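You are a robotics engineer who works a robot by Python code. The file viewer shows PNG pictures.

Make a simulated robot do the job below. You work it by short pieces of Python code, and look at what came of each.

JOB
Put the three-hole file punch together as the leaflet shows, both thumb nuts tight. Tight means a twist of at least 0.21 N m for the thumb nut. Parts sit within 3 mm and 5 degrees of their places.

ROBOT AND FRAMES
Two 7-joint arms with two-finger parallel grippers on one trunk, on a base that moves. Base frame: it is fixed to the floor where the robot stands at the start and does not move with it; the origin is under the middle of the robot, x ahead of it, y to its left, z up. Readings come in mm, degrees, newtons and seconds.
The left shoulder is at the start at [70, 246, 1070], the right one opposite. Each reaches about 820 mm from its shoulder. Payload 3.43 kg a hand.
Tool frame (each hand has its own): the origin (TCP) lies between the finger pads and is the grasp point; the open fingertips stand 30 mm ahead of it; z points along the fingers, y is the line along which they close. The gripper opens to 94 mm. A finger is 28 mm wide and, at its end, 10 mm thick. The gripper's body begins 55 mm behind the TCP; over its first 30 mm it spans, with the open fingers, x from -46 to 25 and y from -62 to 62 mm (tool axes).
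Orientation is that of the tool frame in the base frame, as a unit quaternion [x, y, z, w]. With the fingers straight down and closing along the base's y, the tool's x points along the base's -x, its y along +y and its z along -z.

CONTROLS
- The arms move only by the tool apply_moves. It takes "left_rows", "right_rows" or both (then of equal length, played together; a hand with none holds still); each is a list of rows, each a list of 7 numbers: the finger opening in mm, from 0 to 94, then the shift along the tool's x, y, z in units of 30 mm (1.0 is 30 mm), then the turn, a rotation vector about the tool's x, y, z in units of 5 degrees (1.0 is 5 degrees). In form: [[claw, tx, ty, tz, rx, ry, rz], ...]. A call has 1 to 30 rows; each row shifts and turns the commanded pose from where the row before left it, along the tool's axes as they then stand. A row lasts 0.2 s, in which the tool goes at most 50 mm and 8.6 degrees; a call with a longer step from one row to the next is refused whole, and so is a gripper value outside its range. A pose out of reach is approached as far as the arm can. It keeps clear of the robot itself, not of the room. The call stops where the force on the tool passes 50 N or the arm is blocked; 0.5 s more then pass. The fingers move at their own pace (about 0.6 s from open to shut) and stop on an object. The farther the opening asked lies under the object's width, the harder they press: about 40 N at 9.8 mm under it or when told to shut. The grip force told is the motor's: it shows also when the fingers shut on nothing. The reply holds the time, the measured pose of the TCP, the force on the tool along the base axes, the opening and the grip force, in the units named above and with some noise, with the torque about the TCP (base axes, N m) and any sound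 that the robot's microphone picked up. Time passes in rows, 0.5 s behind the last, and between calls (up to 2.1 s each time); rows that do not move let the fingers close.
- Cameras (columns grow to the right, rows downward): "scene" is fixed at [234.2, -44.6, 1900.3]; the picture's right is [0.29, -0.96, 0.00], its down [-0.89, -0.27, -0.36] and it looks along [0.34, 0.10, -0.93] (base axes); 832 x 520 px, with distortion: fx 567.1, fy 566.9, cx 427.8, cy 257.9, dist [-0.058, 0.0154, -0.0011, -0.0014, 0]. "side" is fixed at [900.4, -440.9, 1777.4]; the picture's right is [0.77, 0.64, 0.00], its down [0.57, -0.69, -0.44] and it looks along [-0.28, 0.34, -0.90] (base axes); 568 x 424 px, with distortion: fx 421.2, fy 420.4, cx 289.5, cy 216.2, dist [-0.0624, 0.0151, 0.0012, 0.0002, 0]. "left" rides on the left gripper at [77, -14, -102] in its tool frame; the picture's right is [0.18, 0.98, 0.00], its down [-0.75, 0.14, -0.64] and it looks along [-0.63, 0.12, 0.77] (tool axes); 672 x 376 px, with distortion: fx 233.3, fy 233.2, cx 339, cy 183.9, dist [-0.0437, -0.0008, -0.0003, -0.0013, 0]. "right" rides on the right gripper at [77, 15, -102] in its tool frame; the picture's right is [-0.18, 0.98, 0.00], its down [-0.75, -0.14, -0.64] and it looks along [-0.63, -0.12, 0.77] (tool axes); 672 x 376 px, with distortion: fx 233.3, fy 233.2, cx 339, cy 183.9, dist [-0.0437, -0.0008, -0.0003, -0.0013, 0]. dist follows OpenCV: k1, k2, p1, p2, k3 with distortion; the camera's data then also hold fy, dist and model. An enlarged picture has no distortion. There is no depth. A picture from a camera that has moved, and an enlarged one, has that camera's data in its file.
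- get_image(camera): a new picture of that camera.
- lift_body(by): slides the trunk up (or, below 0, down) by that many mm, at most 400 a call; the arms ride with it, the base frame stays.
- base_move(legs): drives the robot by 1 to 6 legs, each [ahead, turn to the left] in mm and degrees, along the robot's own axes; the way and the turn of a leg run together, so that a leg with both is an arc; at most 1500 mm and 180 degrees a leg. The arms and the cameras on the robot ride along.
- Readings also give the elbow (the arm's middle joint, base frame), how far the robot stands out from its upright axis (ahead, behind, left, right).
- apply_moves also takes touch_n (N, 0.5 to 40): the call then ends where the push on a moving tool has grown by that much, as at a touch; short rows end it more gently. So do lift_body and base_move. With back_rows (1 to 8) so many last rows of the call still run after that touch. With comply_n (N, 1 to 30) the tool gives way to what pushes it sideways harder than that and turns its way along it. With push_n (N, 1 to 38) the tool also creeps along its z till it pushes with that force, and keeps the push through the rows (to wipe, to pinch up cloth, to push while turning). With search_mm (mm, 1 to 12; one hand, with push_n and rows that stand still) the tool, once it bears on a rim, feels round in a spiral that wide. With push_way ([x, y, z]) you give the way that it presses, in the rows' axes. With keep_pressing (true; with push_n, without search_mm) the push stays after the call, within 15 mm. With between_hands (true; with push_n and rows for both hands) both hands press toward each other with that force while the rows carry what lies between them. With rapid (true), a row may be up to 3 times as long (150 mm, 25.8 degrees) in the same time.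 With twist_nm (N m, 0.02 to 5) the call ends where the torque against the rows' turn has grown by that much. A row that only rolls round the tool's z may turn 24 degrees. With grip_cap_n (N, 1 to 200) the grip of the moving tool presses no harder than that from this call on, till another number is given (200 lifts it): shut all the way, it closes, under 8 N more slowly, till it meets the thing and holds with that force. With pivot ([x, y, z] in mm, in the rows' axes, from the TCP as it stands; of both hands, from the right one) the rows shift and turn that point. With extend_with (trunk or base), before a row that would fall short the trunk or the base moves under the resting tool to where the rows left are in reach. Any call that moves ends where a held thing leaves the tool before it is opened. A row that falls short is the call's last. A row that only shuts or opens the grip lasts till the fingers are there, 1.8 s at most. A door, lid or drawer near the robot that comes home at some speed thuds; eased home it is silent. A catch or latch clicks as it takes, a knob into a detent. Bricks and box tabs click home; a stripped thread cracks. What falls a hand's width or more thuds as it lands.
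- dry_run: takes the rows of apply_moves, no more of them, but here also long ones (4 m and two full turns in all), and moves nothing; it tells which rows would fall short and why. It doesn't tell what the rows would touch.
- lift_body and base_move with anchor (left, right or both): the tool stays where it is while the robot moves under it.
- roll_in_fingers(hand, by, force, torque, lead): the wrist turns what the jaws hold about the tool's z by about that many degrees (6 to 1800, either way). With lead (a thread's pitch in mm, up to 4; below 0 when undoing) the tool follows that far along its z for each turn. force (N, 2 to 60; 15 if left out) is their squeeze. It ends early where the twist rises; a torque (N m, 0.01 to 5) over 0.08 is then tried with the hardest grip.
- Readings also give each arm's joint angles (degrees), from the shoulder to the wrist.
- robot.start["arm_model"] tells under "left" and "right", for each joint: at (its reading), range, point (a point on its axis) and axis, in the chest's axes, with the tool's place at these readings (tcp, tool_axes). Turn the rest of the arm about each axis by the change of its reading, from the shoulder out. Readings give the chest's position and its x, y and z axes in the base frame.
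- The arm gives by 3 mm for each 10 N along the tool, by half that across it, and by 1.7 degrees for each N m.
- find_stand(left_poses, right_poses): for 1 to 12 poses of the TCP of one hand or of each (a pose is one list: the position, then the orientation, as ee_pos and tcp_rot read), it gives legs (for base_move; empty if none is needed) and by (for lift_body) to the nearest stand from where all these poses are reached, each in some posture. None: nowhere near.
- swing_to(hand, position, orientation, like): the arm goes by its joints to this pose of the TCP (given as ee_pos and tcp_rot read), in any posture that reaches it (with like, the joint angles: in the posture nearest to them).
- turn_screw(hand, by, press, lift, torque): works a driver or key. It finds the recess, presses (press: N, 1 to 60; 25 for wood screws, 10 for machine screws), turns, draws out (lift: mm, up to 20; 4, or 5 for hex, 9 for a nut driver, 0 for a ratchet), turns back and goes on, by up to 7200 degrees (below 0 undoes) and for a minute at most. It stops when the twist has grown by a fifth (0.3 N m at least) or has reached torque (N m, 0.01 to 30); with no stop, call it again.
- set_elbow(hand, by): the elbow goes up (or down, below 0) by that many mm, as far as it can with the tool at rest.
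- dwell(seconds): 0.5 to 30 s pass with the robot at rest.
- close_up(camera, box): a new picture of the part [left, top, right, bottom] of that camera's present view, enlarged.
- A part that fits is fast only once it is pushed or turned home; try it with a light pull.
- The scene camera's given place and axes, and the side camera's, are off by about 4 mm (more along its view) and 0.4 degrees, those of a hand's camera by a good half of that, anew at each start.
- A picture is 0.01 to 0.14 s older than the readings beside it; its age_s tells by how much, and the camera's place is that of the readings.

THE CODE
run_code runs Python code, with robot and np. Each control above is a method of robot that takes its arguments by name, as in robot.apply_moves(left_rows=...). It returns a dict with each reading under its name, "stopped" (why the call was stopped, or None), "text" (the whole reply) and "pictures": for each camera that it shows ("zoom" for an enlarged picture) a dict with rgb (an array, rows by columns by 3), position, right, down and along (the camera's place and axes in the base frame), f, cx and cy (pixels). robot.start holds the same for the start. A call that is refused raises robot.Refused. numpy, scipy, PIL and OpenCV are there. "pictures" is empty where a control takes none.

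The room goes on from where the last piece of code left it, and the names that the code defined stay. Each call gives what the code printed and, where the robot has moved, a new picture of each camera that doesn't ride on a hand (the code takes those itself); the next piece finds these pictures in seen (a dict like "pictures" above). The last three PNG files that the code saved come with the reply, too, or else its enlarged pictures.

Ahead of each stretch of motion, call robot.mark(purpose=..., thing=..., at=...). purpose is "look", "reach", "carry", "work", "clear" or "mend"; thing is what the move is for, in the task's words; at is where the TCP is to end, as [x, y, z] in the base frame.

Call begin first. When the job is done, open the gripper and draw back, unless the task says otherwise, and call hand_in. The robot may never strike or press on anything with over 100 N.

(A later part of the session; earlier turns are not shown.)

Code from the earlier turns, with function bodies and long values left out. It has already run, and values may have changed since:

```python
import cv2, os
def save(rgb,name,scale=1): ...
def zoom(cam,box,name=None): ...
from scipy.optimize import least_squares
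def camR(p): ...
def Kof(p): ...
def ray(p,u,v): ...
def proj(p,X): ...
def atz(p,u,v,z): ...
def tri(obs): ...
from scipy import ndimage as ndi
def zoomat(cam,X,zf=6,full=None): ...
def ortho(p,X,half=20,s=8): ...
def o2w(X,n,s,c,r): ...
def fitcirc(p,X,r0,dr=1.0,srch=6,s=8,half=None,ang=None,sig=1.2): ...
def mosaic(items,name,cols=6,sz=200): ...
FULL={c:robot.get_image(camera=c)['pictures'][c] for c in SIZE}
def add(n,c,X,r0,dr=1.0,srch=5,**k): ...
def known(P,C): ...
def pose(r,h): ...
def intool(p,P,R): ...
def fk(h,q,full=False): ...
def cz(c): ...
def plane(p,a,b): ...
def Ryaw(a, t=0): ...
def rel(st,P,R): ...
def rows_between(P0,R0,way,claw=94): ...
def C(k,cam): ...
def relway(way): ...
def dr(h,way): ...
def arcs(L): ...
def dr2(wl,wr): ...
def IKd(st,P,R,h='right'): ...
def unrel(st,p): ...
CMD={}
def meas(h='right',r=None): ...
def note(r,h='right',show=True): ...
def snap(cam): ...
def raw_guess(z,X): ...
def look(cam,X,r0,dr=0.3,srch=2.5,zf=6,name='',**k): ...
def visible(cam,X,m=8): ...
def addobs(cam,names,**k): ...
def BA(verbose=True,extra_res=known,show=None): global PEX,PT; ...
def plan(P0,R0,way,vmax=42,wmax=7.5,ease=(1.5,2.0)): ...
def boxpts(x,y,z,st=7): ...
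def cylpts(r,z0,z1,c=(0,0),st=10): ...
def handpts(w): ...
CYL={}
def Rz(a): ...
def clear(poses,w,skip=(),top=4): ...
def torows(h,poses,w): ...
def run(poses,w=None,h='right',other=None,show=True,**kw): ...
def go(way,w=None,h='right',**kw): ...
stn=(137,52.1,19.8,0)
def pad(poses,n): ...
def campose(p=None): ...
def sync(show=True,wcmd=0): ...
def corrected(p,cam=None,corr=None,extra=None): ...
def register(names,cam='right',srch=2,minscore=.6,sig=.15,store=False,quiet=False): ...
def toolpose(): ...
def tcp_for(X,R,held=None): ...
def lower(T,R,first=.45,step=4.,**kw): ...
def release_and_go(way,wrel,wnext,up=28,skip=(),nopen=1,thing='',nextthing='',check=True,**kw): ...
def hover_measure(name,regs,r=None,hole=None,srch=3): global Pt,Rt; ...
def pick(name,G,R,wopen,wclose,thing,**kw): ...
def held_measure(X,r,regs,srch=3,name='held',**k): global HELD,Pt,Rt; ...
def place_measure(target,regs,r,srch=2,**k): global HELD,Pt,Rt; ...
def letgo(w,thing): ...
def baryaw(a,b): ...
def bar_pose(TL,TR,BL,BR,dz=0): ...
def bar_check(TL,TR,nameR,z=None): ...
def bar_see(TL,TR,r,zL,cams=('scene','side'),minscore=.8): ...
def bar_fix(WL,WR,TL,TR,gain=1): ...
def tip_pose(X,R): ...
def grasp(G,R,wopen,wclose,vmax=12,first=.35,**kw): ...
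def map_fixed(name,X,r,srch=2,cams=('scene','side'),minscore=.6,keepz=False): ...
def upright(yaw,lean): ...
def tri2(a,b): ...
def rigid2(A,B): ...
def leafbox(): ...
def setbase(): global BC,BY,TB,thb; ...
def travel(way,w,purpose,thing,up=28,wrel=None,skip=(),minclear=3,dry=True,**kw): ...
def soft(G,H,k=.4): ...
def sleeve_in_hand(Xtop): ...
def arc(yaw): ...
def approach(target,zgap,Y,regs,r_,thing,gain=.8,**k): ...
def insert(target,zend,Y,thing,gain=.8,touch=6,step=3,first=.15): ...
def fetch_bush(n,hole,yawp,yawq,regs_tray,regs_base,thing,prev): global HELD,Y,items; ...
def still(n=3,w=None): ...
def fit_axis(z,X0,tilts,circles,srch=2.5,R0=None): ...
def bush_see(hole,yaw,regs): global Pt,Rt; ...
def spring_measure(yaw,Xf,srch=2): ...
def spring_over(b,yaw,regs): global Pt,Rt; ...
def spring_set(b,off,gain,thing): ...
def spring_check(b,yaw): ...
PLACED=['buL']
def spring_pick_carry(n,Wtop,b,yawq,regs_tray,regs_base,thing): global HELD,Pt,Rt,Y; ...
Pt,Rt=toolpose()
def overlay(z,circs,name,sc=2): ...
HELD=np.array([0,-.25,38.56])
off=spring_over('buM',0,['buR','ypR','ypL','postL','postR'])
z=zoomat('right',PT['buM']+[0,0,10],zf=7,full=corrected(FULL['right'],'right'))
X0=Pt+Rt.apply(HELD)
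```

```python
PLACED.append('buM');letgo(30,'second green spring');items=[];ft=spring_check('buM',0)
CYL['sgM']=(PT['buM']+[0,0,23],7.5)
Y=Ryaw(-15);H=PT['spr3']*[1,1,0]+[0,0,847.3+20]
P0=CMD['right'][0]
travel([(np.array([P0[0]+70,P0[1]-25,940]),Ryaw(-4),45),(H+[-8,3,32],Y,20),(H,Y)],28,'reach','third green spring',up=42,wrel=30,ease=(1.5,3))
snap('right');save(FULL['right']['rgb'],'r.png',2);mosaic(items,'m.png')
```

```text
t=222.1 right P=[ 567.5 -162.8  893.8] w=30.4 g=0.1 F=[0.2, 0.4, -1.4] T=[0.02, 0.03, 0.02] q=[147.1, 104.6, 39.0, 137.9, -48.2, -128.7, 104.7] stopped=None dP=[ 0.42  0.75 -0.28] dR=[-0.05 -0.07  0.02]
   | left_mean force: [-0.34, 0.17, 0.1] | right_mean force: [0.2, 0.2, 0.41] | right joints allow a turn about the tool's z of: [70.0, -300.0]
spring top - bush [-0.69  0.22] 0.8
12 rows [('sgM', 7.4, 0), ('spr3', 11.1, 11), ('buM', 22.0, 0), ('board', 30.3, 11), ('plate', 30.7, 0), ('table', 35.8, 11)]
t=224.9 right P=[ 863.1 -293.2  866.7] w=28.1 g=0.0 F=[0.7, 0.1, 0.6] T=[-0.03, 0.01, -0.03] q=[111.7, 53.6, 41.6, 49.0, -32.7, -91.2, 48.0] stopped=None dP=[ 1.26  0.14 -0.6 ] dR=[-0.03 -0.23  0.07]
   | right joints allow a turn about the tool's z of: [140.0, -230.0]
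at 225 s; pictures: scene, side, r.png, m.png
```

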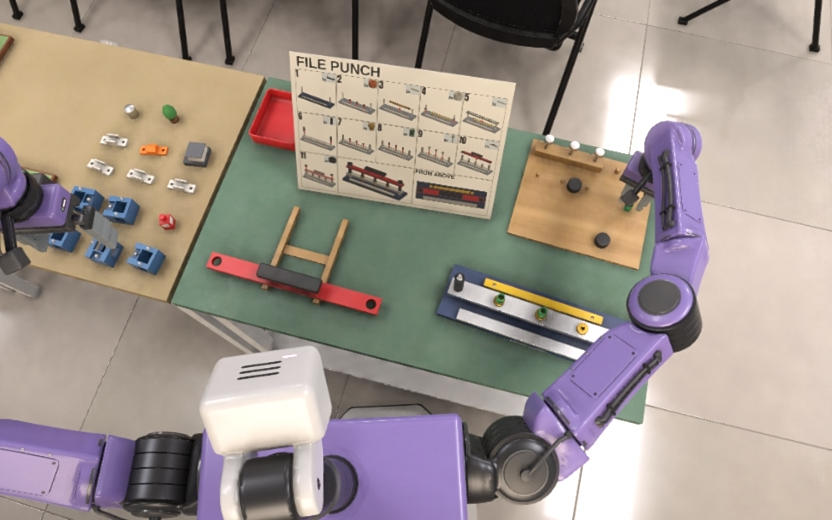

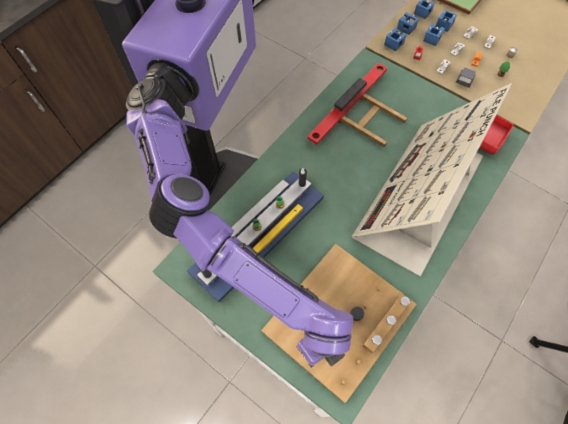

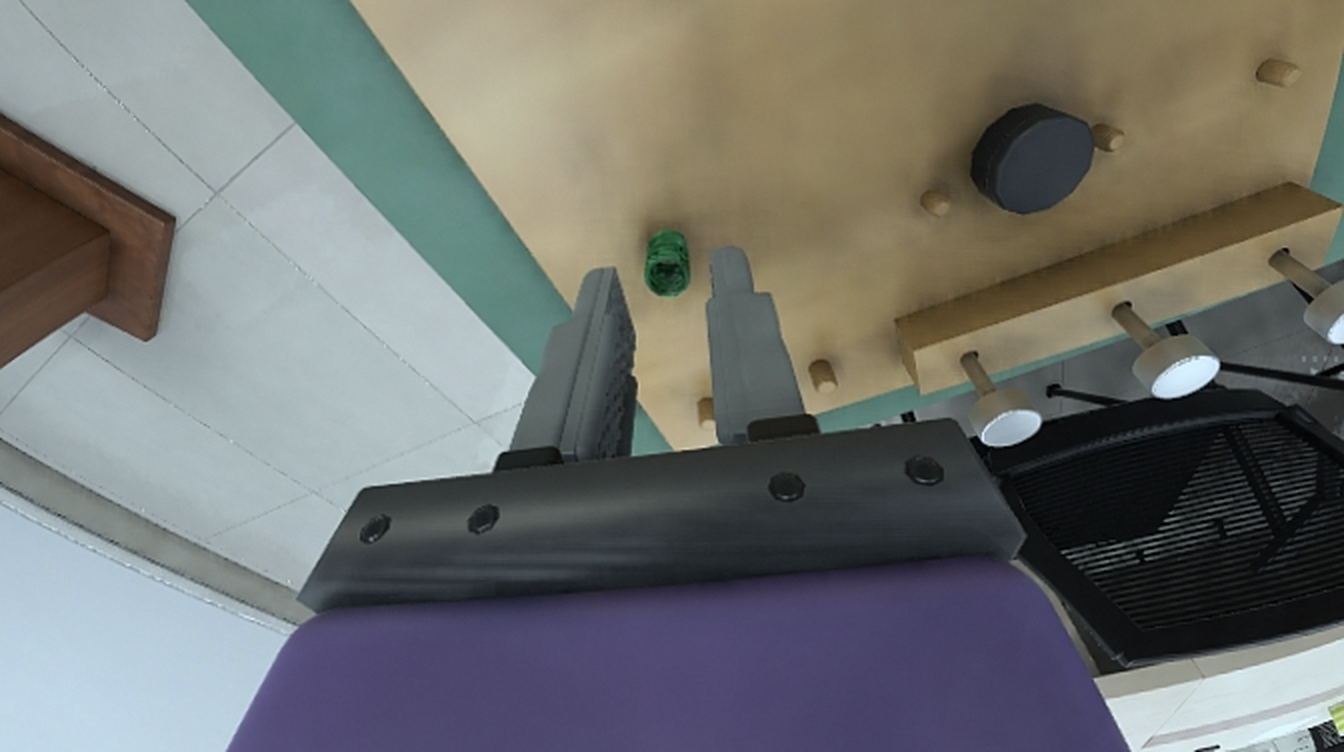

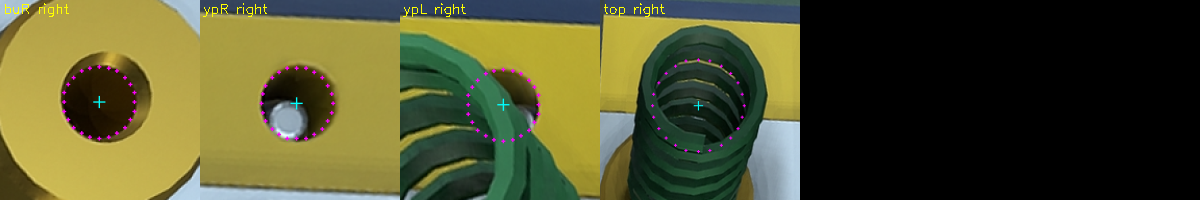

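```python
items=[];register(['nut1','pin1','pin2','pin3'],sig=.35);Pt,Rt=toolpose();print('tool',Pt,CMD['right'][0])
def ringfit(cam,X,rs,srch=2.5,name='ring',s=8,ang=None,ax=None):
    "fits several concentric circles at once (sum of the edge scores)"
    X=np.array(X,float);z=zoomat(cam,X,zf=6,full=corrected(FULL[cam],cam));p=corrected(z);half=max(rs)+srch+3
    im=ortho(p,X,half,s);n=im.shape[0];f=np.sqrt(im.astype(np.float32)+4)
    gx=ndi.gaussian_filter(f,(1.2,1.2,0),order=(0,1,0));gy=ndi.gaussian_filter(f,(1.2,1.2,0),order=(1,0,0))
    th=np.linspace(0,2*np.pi,72,endpoint=False) if ang is None else np.radians(np.linspace(*ang,60));cs,sn=np.cos(th),np.sin(th);m=(n-1)/2
    g=np.arange(-srch*s,srch*s+.1,1.);c,r=np.meshgrid(m+g,m+g,indexing='ij');S=0
    for R in rs:
        x=(c.reshape(-1,1)+R*s*cs).astype(np.float32);y=(r.reshape(-1,1)+R*s*sn).astype(np.float32)
        a=cv2.remap(gx,x,y,cv2.INTER_LINEAR);b=cv2.remap(gy,x,y,cv2.INTER_LINEAR)
        G=np.linalg.norm(a*cs[None,:,None]+b*sn[None,:,None],axis=2);T=np.linalg.norm(-a*sn[None,:,None]+b*cs[None,:,None],axis=2)
        S=S+np.sqrt(np.maximum(G-.7*T,0)+1e-3).mean(1)
    i=S.argmax();c0,r0=c.ravel()[i],r.ravel()[i];W=o2w(X,n,s,c0,r0);vis=im.copy()
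    for R in rs:
        for t in np.linspace(0,2*np.pi,24,endpoint=False): cv2.circle(vis,(int(round(c0+R*s*np.cos(t))),int(round(r0+R*s*np.sin(t)))),1,(255,0,255),-1)
    items.append((name+' '+cam,vis));return dict(W=W,score=S[i]/len(rs),uv=proj(p,W)[0],p={k:v for k,v in z.items() if k!='rgb'},z=z)
f=ringfit('right',PT['spr3']*[1,1,0]+[0,0,829.6],[5.6,7.4],name='spr3');print(f['W'],f['score'])
z=f['z'];overlay(z,[(f['W'],7.5,[0,0,1],(255,255,0)),(f['W']-[0,0,21.2],7.5,[0,0,1],(255,0,255))],'z.png');W3=f['W']
snap('scene');snap('side')
for b in('buL','buM'):
    for c in('scene','side'):
        g=ringfit(c,PT[b]+[0,0,22.2],[5.6,7.4],name=b);print(b,c,g['W']-PT[b],round(g['score'],2))
mosaic(items,'m.png',cols=5,sz=260)
```

```text
reg [ 0.92 -0.84  0.23 -0.   -0.01 -0.05] {'nut1': ((0.3, -0.18), 0.7), 'pin2': ((-0.6, 0.28), 0.96), 'pin3': ((0.06, 0.14), 1.13)}
tool [ 862.83 -293.31  867.7 ] [ 861.84 -293.34  867.3 ]
[ 861.59 -293.84  829.6 ] 0.6049504898191308
buL scene [ 0.12 -1.12 22.2 ] 0.79
buL side [-0.88 -0.25 22.2 ] 0.7
buM scene [ 0.75 -0.75 22.2 ] 0.67
buM side [ 0.12 -0.62 22.2 ] 0.64
at 225 s; pictures: z.png, m.png
```

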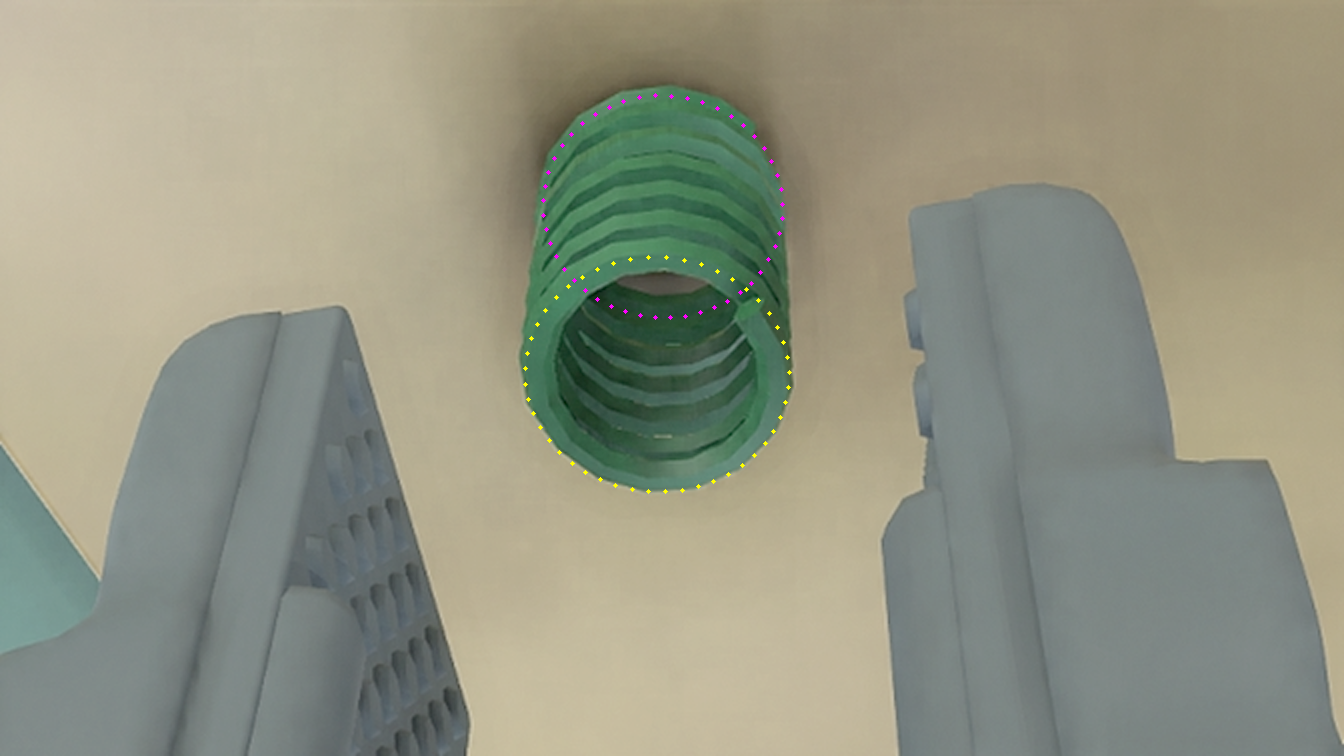

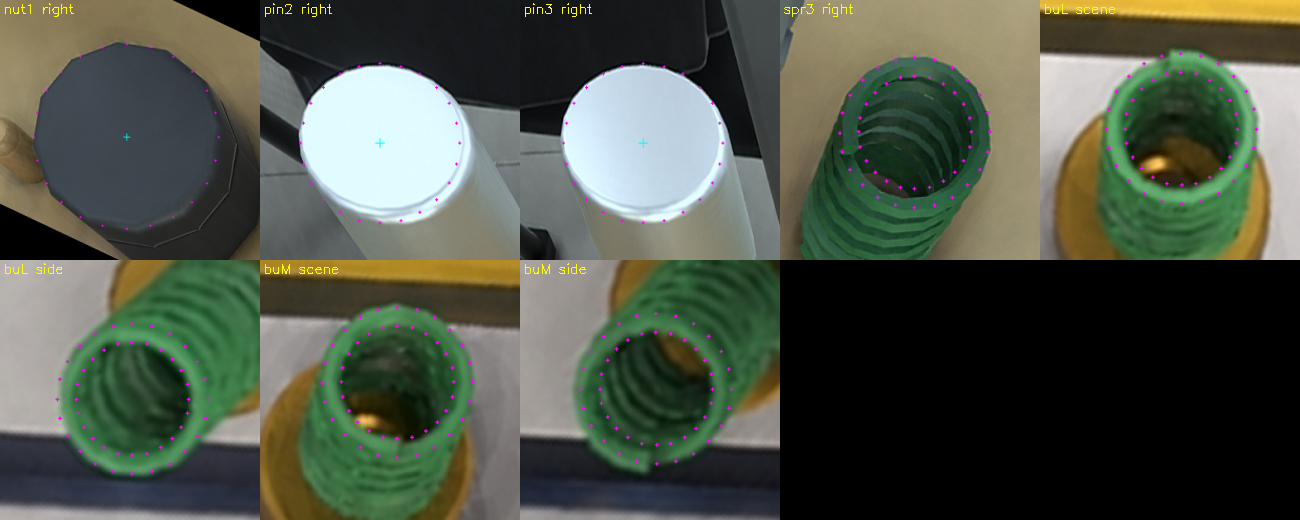

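```python
W3=np.array([861.3,-293.8,829.6]);CMD['right']=(Pt,Rt);thing='third green spring'
r=pick('spr3',soft(W3*[1,1,0]+[0,0,847.3],H),Y,28,10.5,thing,vmax=9)
items=[];snap('right');register(['nut1','pin2','pin3'],sig=.35);Pt,Rt=toolpose();CMD['right']=(Pt,Rt)
HELD=np.array([Rt.inv().apply(W3-Pt)[0],-.2,Pt[2]-808.4]);print('held',HELD,Rt.inv().apply(W3-Pt))
assert 13<r['right_width']<16 and np.abs(HELD[:2]).max()<2.5
del CYL['spr3']
Y=Ryaw(0);Hh=tcp_for(PT['buR']+[0,0,7],Y)
travel([(np.array([Hh[0]+65,Hh[1]+(Pt[1]-Hh[1])*.25,938]),Y,45),(Hh+[0,0,24],Y,14),(Hh+[0,0,12],Y,4),(Hh,Y)],10.5,'carry',thing,up=48,ease=(1.5,4))
off=spring_over('buR',0,['ypR','postR','postL'])
z=zoomat('right',PT['buR']+[0,0,14],zf=7,full=corrected(FULL['right'],'right'));X0=Pt+Rt.apply(HELD)
overlay(z,[(X0,7.5,[0,0,1],(255,0,255)),(X0+[0,0,21.2],7.5,[0,0,1],(255,255,0)),(PT['buR']+[0,0,0],11,[0,0,1],(0,255,255))],'z.png');mosaic(items,'m.png')
```

```text
t=226.7 right P=[ 861.2 -294.3  846.8] w=14.5 g=17.7 F=[0.0, 0.3, 0.8] T=[0.01, -0.02, -0.01] q=[109.2, 53.5, 41.4, 48.5, -32.5, -88.4, 46.6] stopped=None dP=[-0.49 -0.51 -0.5 ] dR=[ 0.11 -0.01 -0.17]
   | left_mean force: [-0.18, -0.23, -0.17] | right_mean force: [0.06, 0.14, 0.05] | right joints allow a turn about the tool's z of: [140.0, -230.0]
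reg [ 0.51 -0.45  0.35  0.01  0.   -0.06] {'nut1': ((0.68, -0.33), 0.72), 'pin2': ((-0.88, 0.27), 0.87), 'pin3': ((-0.01, 0.22), 1.12)}
held [ 0.79 -0.2  38.49] [ 0.79  1.04 17.29]
12 rows [('buR', 14.6, 11), ('board', 23.1, 0), ('plate', 23.4, 11), ('table', 28.6, 0)]
t=229.7 right P=[ 560.8 -244.8  899.8] w=14.5 g=17.9 F=[-0.7, -0.3, 0.4] T=[-0.07, -0.01, 0.01] q=[133.2, 118.7, 59.1, 136.3, -42.6, -141.8, 96.8] stopped=None dP=[-1.83  0.76  0.06] dR=[-0.46  0.    0.  ]
   | right joints allow a turn about the tool's z of: [90.0, -280.0]
  weak ypR 0.34
reg [-0.04 -0.19  0.18 -0.01 -0.   -0.  ] {'postR': ((-0.01, 0.0), 0.93)}
tool-cmd [-1.33  0.51 -0.11]
foot-bush [-1.35  0.3   5.89] top fit [-0.97  0.22] 0.49
at 230 s; pictures: scene, side, z.png, m.png
```

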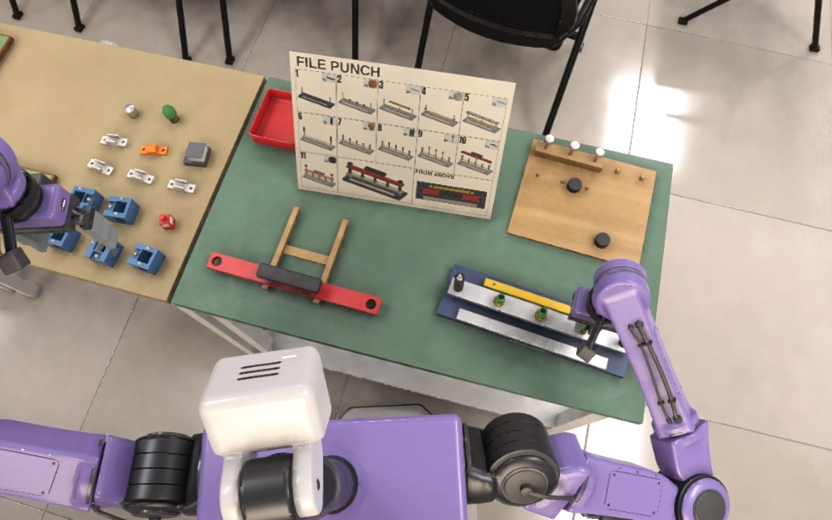

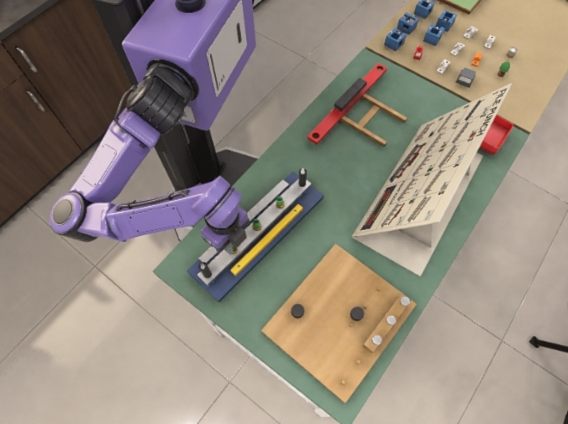

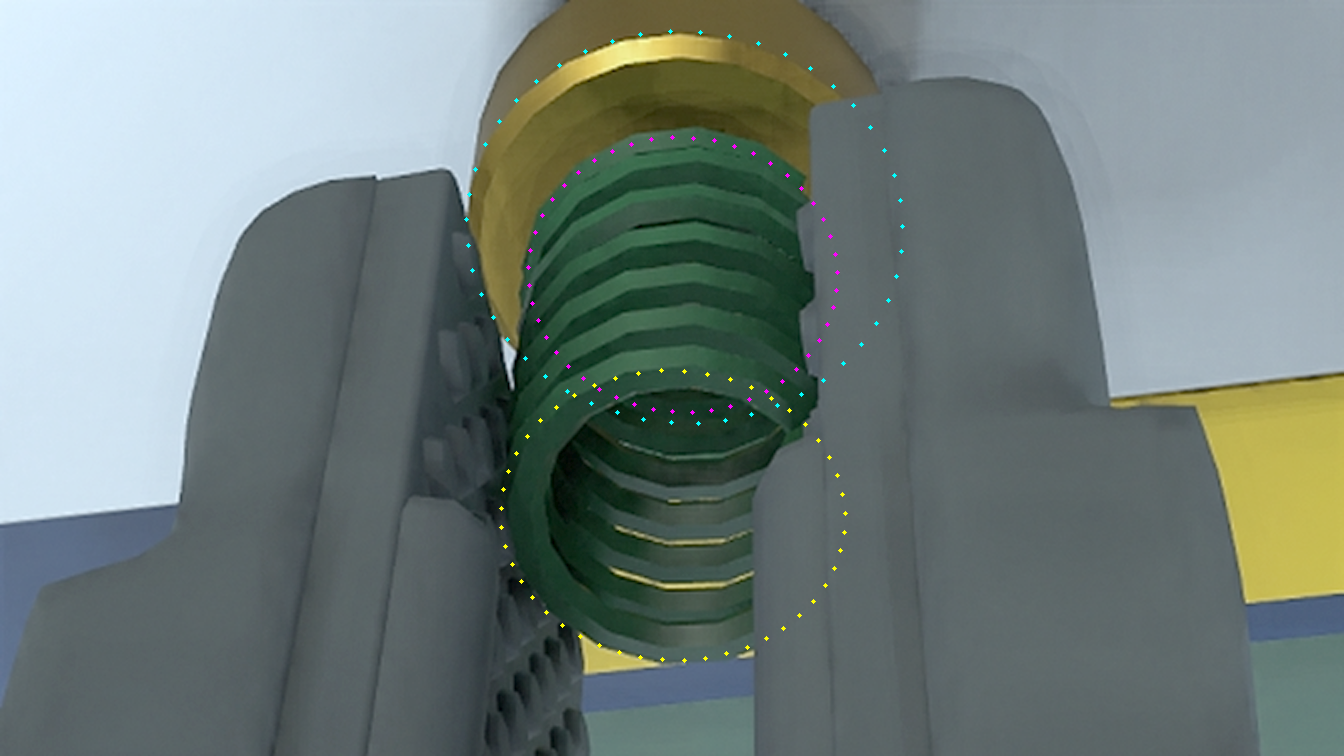

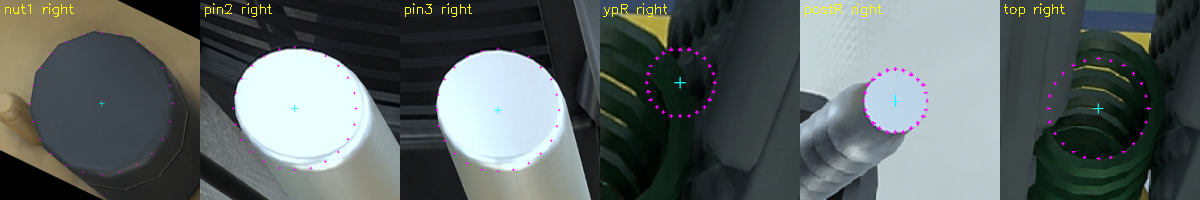

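```python
r=spring_set('buR',off,.65,thing)
items=[];off=spring_over('buR',0,['postR'])
z=zoomat('right',PT['buR']+[0,0,10],zf=7,full=corrected(FULL['right'],'right'));X0=Pt+Rt.apply(HELD)
overlay(z,[(X0,7.5,[0,0,1],(255,0,255)),(X0+[0,0,21.2],7.5,[0,0,1],(255,255,0)),(PT['buR'],11,[0,0,1],(0,255,255))],'z.png');
```

```text
t=231.5 right P=[ 563.9 -244.2  893.6] w=14.5 g=17.5 F=[0.4, 0.1, 0.5] T=[0.03, 0.02, -0.01] q=[133.8, 119.1, 57.7, 135.9, -44.0, -140.9, 95.6] stopped=stopped in row 5 (right hand): the force on the tool changed by as much as was asked; the commanded pose now lies on the row's line, as far along as the tool got dP=[1.73 1.04 0.66] dR=[ 0.    0.11 -0.11]
   | right joints allow a turn about the tool's z of: [90.0, -280.0] | stopped in row 5 (right hand): the force on the tool changed by as much as was asked; the commanded pose now lies on the row's line, as far along as the tool got
reg [ 0.25  1.04 -0.91  0.02  0.01  0.01] {'postR': ((0.04, -0.02), 0.93)}
tool-cmd [-0.99 -0.58  0.82]
foot-bush [0.12 0.88 0.69] top fit [-0.97  0.12] 0.47
at 232 s; pictures: scene, side, z.png
```

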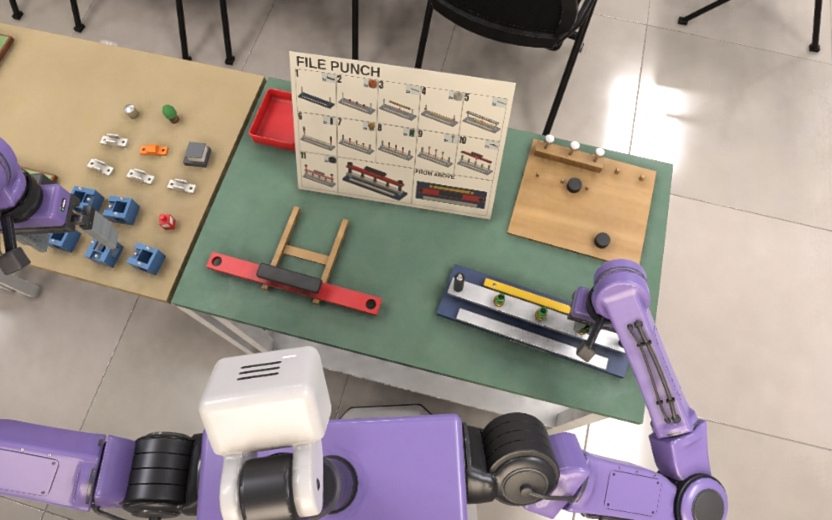

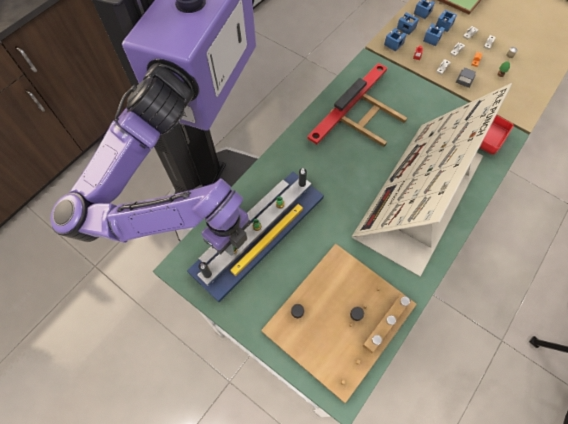

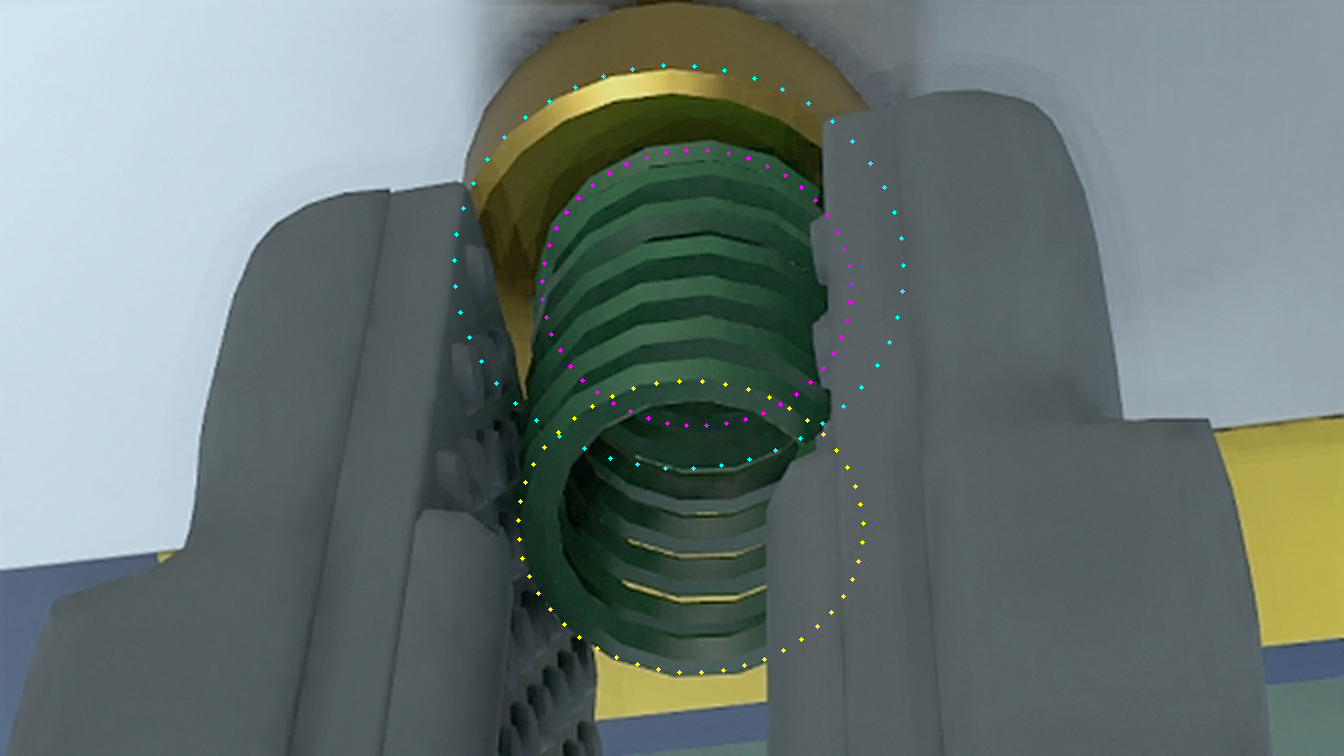

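```python
PLACED.append('buR');letgo(32,thing)
snap('right');items=[];register(['postR'],quiet=True)
f=ringfit('right',PT['buR']+[0,0,21.6],[5.6,7.4],name='sgR');print(f['W']-PT['buR'])
CYL['sgR']=(PT['buR']+[0,0,23],7.5)
Y=Ryaw(0,18);C=PT['pin3']-[0,0,5];G=C-Y.apply([0,0,21]);H=G-Y.apply([0,0,24]);print(G,H,IKd(stn,G,Y))
P0=CMD['right'][0]
travel([(np.array([P0[0]+80,P0[1]+8,942]),Ryaw(0,3),45),(H+[-25,-2,22],Y,20),(H,Y)],34,'reach','first punch pin',up=42,wrel=32,ease=(1.5,3))
snap('right');save(FULL['right']['rgb'],'r.png',2);mosaic(items,'m.png')
z=zoomat('right',PT['pin3']-[0,0,15],zf=5,full=corrected(FULL['right'],'right'));save(z['rgb'],'z.png',2)
```

```text
t=231.8 right P=[ 564.  -244.2  893.5] w=31.5 g=0.0 F=[0.1, 0.1, -0.5] T=[-0.01, 0.0, -0.01] q=[133.8, 119.1, 57.7, 135.9, -44.0, -140.8, 95.6] stopped=None dP=[ 1.09  0.58 -0.92] dR=[-0.15 -0.13 -0.1 ]
   | left_mean force: [0.09, -0.17, 0.18] | right_mean force: [0.39, -0.26, 0.39] | right joints allow a turn about the tool's z of: [90.0, -280.0]
[-1.12  1.5  21.6 ]
[ 938.63 -204.02  879.8 ] [ 931.21 -204.02  902.62] 595.7509739238187
13 rows [('sgR', 7.5, 0), ('pin3', 12.0, 12), ('pin2', 20.0, 12), ('buR', 22.2, 0), ('plate', 30.8, 0), ('block', 40.9, 12)]
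t=234.9 right P=[ 929.7 -203.7  905.1] w=34.4 g=0.0 F=[0.1, -0.3, 0.2] T=[-0.01, 0.02, 0.0] q=[109.7, 48.2, 52.2, 51.6, -50.0, -75.0, 39.7] stopped=None dP=[-1.51  0.32  2.48] dR=[ 0.13 -0.19 -0.1 ]
   | right joints allow a turn about the tool's z of: [140.0, -210.0]
at 235 s; pictures: scene, side, r.png, m.png, z.png
```

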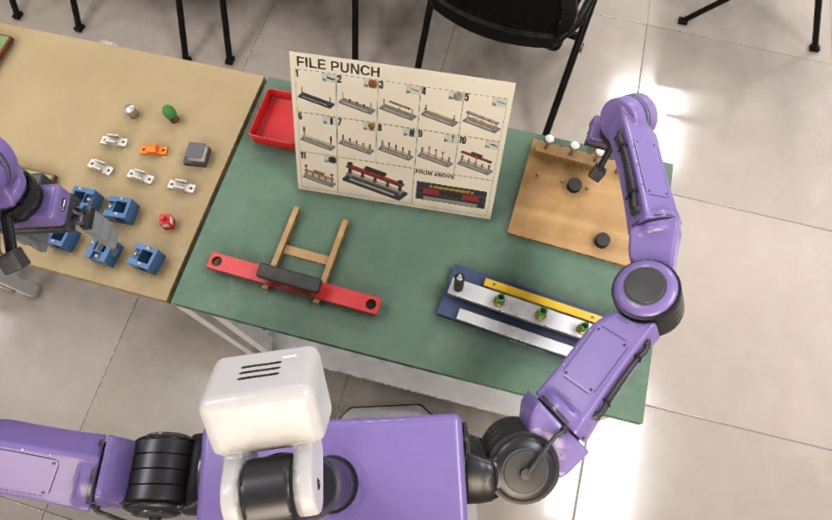

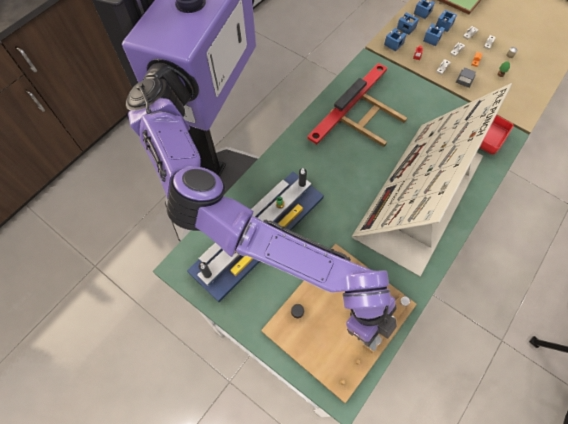

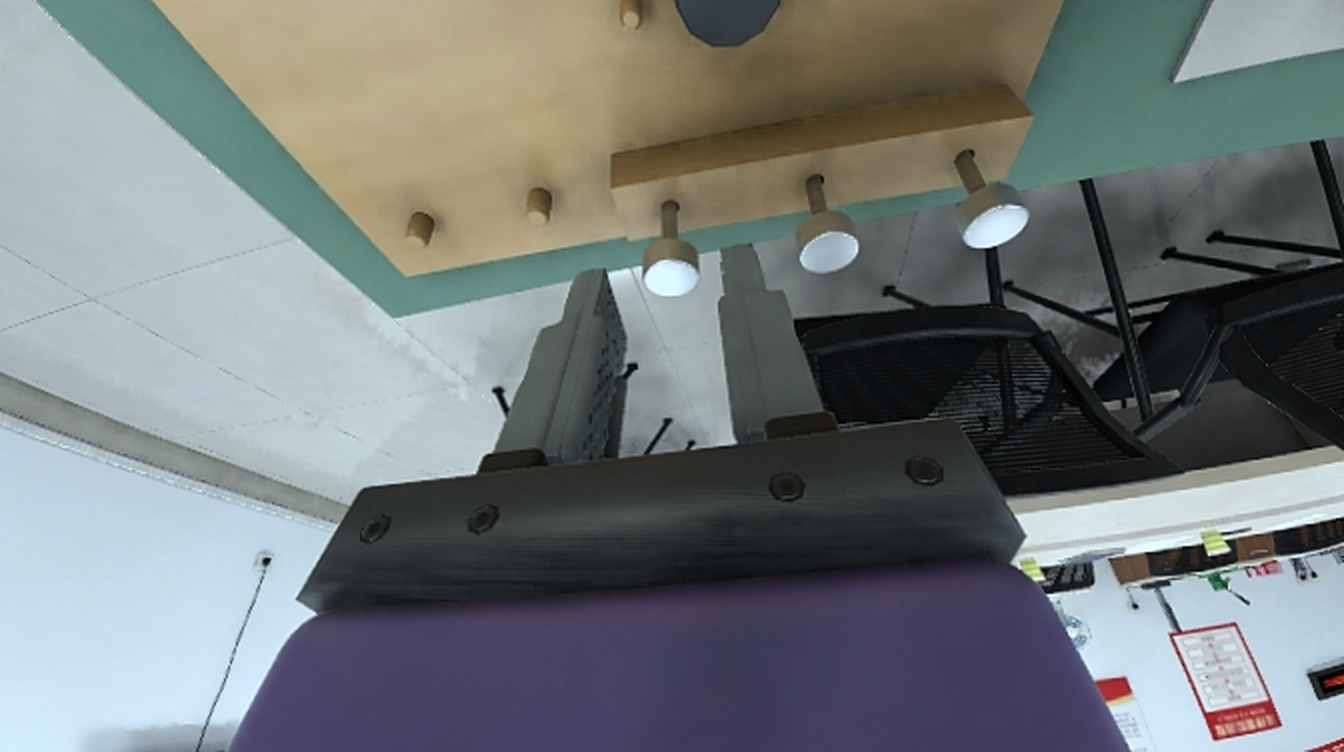

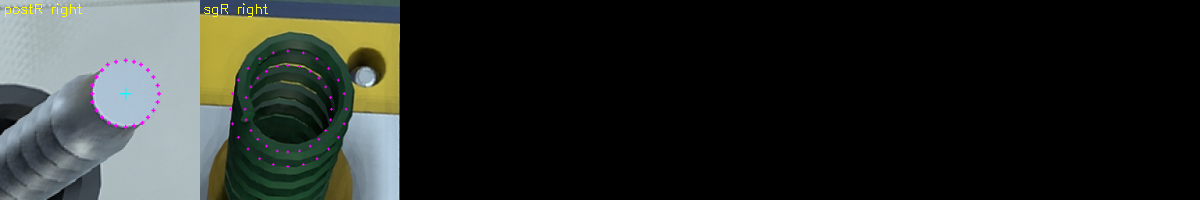

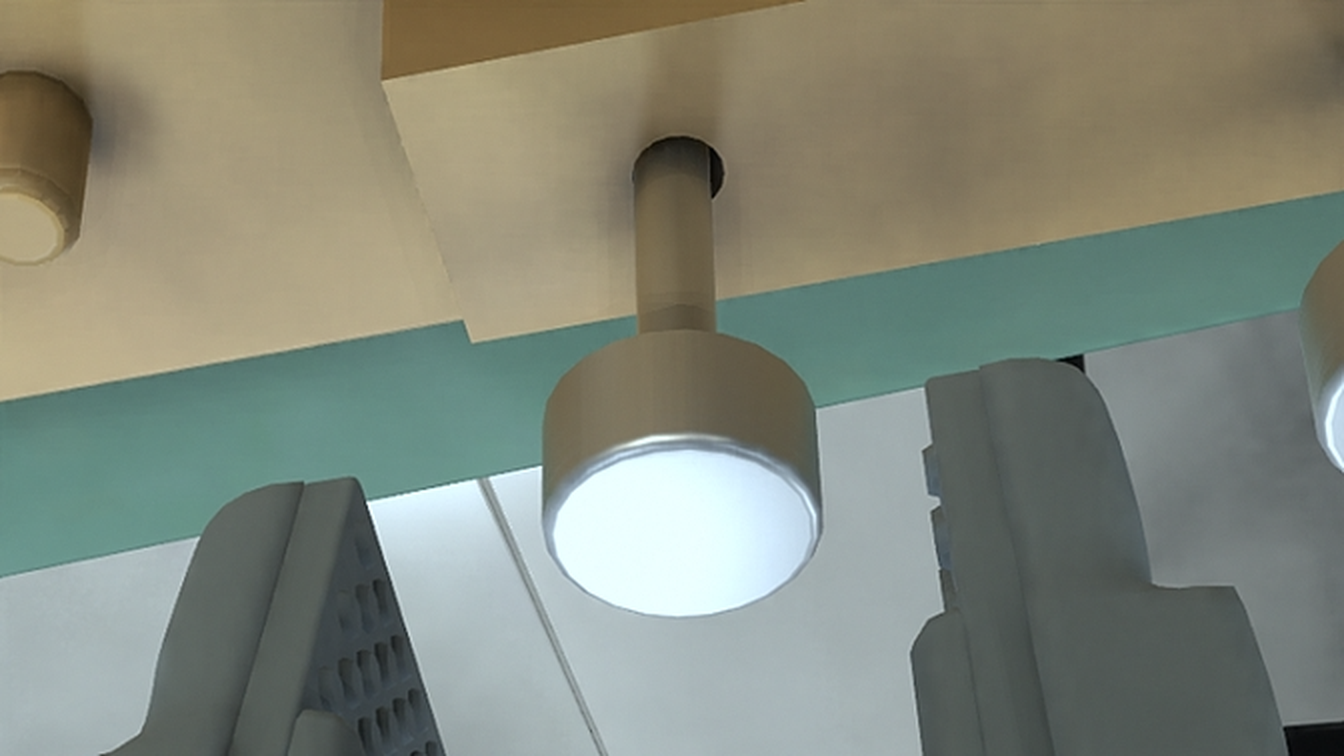

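```python
def frame(A):
    A=np.array(A,float)/np.linalg.norm(A);u=np.cross([0,1.,0],A);u/=np.linalg.norm(u);return u,np.cross(A,u),A
def circ(cam,C,A,r,a0,a1,n=24):
    "points and tangents on a circle; angle 0 faces the camera, positive to the left as seen from the top"
    A=np.array(A,float)/np.linalg.norm(A);d=np.array(cam)-C;d=d-A*(d@A);d/=np.linalg.norm(d);e=np.cross(A,d)
    t=np.radians(np.linspace(a0,a1,n))[:,None];return C+r*(np.cos(t)*d+np.sin(t)*e),-np.sin(t)*d+np.cos(t)*e
def silh(cam,C,A,r,d0,d1,sg,n=10):
    A=np.array(A,float)/np.linalg.norm(A);d=np.array(cam)-C;d=d-A*(d@A);D=np.linalg.norm(d);d/=D;e=np.cross(A,d);a=np.arccos(r/D)
    t=np.linspace(d0,d1,n)[:,None];return C-t*A+r*(np.cos(a)*d+sg*np.sin(a)*e),np.repeat(A[None],n,0)
def edgefit(p,rgb,model,x0,sig,ranges=(10,5,3,2.5),name=None,sc=2,minq=.25):
    f=np.sqrt(np.asarray(rgb,np.float32)+4);gx=ndi.gaussian_filter(f,(.9,.9,0),order=(0,1,0));gy=ndi.gaussian_filter(f,(.9,.9,0),order=(1,0,0))
    x=np.array(x0,float);x0=x.copy();sig=np.array(sig,float);free=sig>0
    def pts(x):
        m=model(x);return np.vstack([a for a,b in m]),np.vstack([b for a,b in m]),np.concatenate([[i]*len(a) for i,(a,b) in enumerate(m)])
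    for R in ranges:
        X,T,g=pts(x);uv=proj(p,X);t=proj(p,X+.05*T)-uv;t/=np.linalg.norm(t,axis=1)[:,None];n=t[:,::-1]*[1,-1]
        s=np.arange(-R,R+.01,.125);U=(uv[:,None,:]+s[None,:,None]*n[:,None,:]).astype(np.float32)
        a=cv2.remap(gx,U[...,0],U[...,1],cv2.INTER_CUBIC);b=cv2.remap(gy,U[...,0],U[...,1],cv2.INTER_CUBIC)
        G=np.linalg.norm(a*n[:,0,None,None]+b*n[:,1,None,None],axis=2);Tt=np.linalg.norm(a*t[:,0,None,None]+b*t[:,1,None,None],axis=2)
        Q=G-.5*Tt;k=(Q*np.exp(-.5*(s/(R*1.2))**2)).argmax(1);q=Q[np.arange(len(k)),k];E=uv+s[k][:,None]*n;ok=(q>minq)&(k>0)&(k<len(s)-1)
        def res(y):
            xx=x.copy();xx[free]=y;return np.concatenate([((proj(p,pts(xx)[0])-E)*n).sum(1)[ok]/.5,(xx-x0)[free]/sig[free]])
        S=least_squares(res,x[free],loss='soft_l1',f_scale=1.);x[free]=S.x
    sd=np.zeros(len(x));sd[free]=np.sqrt(np.diag(np.linalg.inv(S.jac.T@S.jac)));X=pts(x)[0];uv=proj(p,X);e=((uv-E)*n).sum(1)
    st=[(int(i),int((ok&(g==i)).sum()),round(float(e[ok&(g==i)].mean()),2),round(float(e[ok&(g==i)].std()),2)) for i in np.unique(g) if (ok&(g==i)).any()]
    if name:
        im=cv2.resize(np.asarray(rgb).astype(np.uint8),None,fx=sc,fy=sc,interpolation=cv2.INTER_CUBIC);im=np.clip((im/255.)**.75*255,0,255).astype(np.uint8)
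        for (a,b),o in zip((uv+.5)*sc-.5,ok): cv2.circle(im,(int(round(a)),int(round(b))),2,(255,0,255) if o else (255,160,0),-1)
        save(im,name)
    return x,sd,st
def axisof(a,b): A=np.array([np.tan(np.radians(a)),np.tan(np.radians(b)),1.]);return A/np.linalg.norm(A)
z=zoomat('right',PT['pin3']-[0,0,15],zf=6,full=corrected(FULL['right'],'right'));p=corrected(z);cam=np.array(p['position'])
def m_stand(x):
    C=x[:3];A=axisof(x[3],x[4]);rt,rh,hh,rs,hx,hy,hr=x[5:12]
    return [circ(cam,C,A,rt,-75,75,30),circ(cam,C,A,rt,125,235,24),circ(cam,C-hh*A,A,rh,-75,75,30),silh(cam,C,A,rh,2,8,1),silh(cam,C,A,rh,2,8,-1),silh(cam,C,A,rs,19,33,1),silh(cam,C,A,rs,19,33,-1),circ(cam,np.array([hx,hy,829]),[0,0,1],hr,-120,85,30)]
x0=list(PT['pin3'])+[3.4,-2.2, 9.2,10,10,3,943.5,-202.6,3.6]
x,sd,st=edgefit(p,z['rgb'],m_stand,x0,[3,3,0,3,3,1,1,2,.5,3,3,.5],ranges=(16,10,5,3,2.5),name='z.png');print(x,sd,st)
```

```text
[ 945.8  -204.14  864.82    3.64   -2.31    9.23   10.05   10.13    3.01  943.47 -202.19    3.61] [0.02 0.01 0.   0.21 0.05 0.03 0.01 0.03 0.02 0.03 0.02 0.02] [(0, 30, 0.05, 0.45), (1, 24, -0.02, 0.16), (2, 30, -0.03, 0.2), (3, 10, 0.1, 0.06), (4, 10, 0.03, 0.12), (5, 9, -0.04, 0.18), (6, 9, -0.04, 0.2), (7, 30, 0.0, 0.11)]
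at 235 s; pictures: z.png
```

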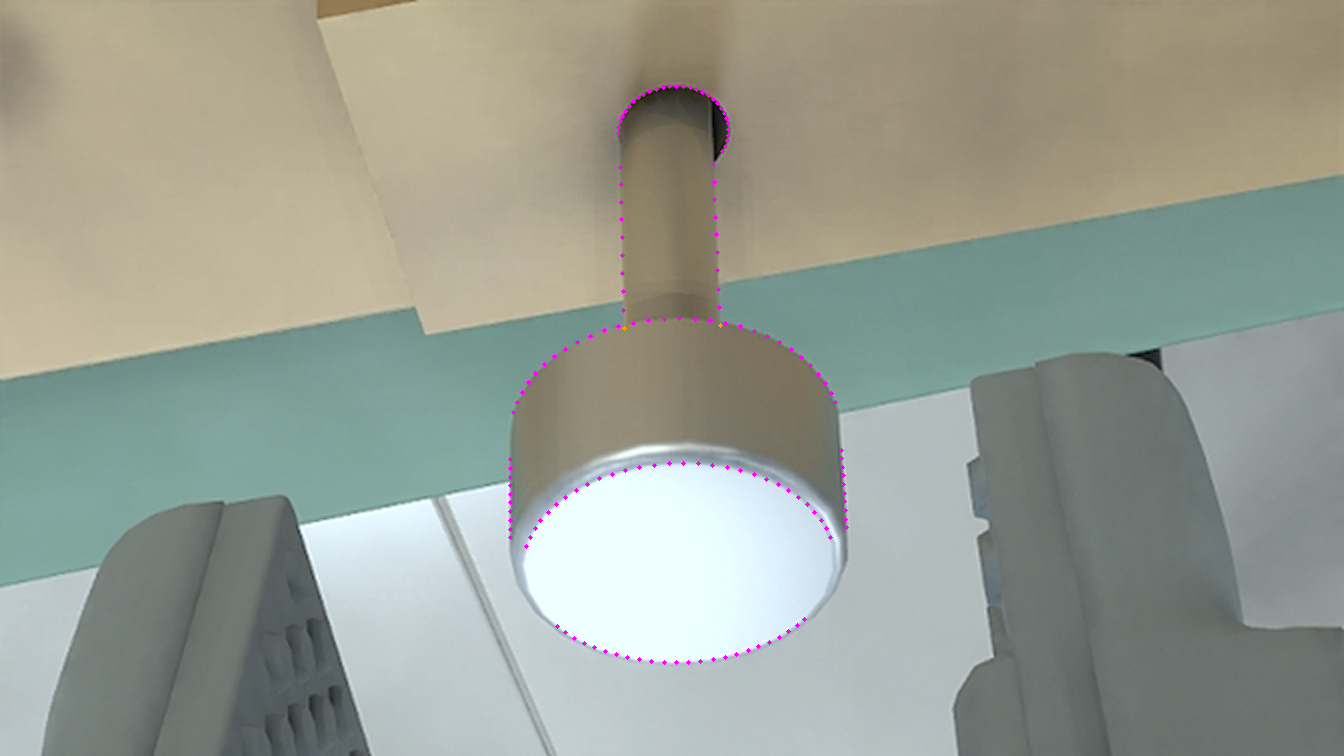

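```python
Pt,Rt=toolpose();print(Pt,CMD['right'][0]);k=10/x[6]
Ctop=cam+(x[:3]-cam)*k;hole=cam+(np.array([x[9],x[10],829])-cam)*k;print(Ctop,hole)
DIM=dict(rt=x[5]*k,rh=10.,hh=x[7]*k,rs=x[8]*k);print(DIM)
C=np.array([Ctop[0]-.3,hole[1]-.2,Ctop[2]-5]);G=C-Y.apply([0,0,21]);CMD['right']=(Pt,Rt);thing='first punch pin'
T=soft(G,H);print(G,T)
robot.mark(purpose='reach',thing=thing,at=list(map(float,G)))
ps=plan(*CMD['right'],[(T,Y)],vmax=9,ease=(1,1.5));r=run(ps+[ps[-1]]*3,[34]*(len(ps)+1)+[10]*2)
snap('right');Pt,Rt=toolpose();print(Pt,(Rt*Y.inv()).as_rotvec(degrees=True))
z=zoomat('right',PT['pin3']-[0,0,15],zf=5,full=corrected(FULL['right'],'right'));p=corrected(z);cam=np.array(p['position']);save(z['rgb'],'z.png',2)
```

```text
[ 929.53 -203.93  905.49] [ 931.21 -204.02  902.62]
[ 945.21 -204.06  865.38] [ 942.89 -202.11  829.73]
{'rt': np.float64(9.18092873279253), 'rh': 10.0, 'hh': np.float64(10.084568357814293), 'rs': np.float64(2.9995364072441313)}
[ 938.42 -202.31  880.35] [ 937.74 -202.28  880.35]
t=237.0 right P=[ 941.1 -202.   879.9] w=18.4 g=31.2 F=[-0.1, 0.7, 1.2] T=[0.02, -0.01, 0.02] q=[105.0, 45.2, 52.3, 46.3, -48.9, -72.0, 36.6] stopped=None dP=[ 3.36  0.28 -0.45] dR=[-0.32 -0.19 -0.17]
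   | left_mean force: [0.27, 0.2, 0.0] | right_mean force: [0.11, 0.19, 0.35] | right joints allow a turn about the tool's z of: [140.0, -210.0]
[ 940.44 -201.85  877.78] [-0.28 -0.18  0.04]
at 237 s; pictures: scene, side, z.png
```

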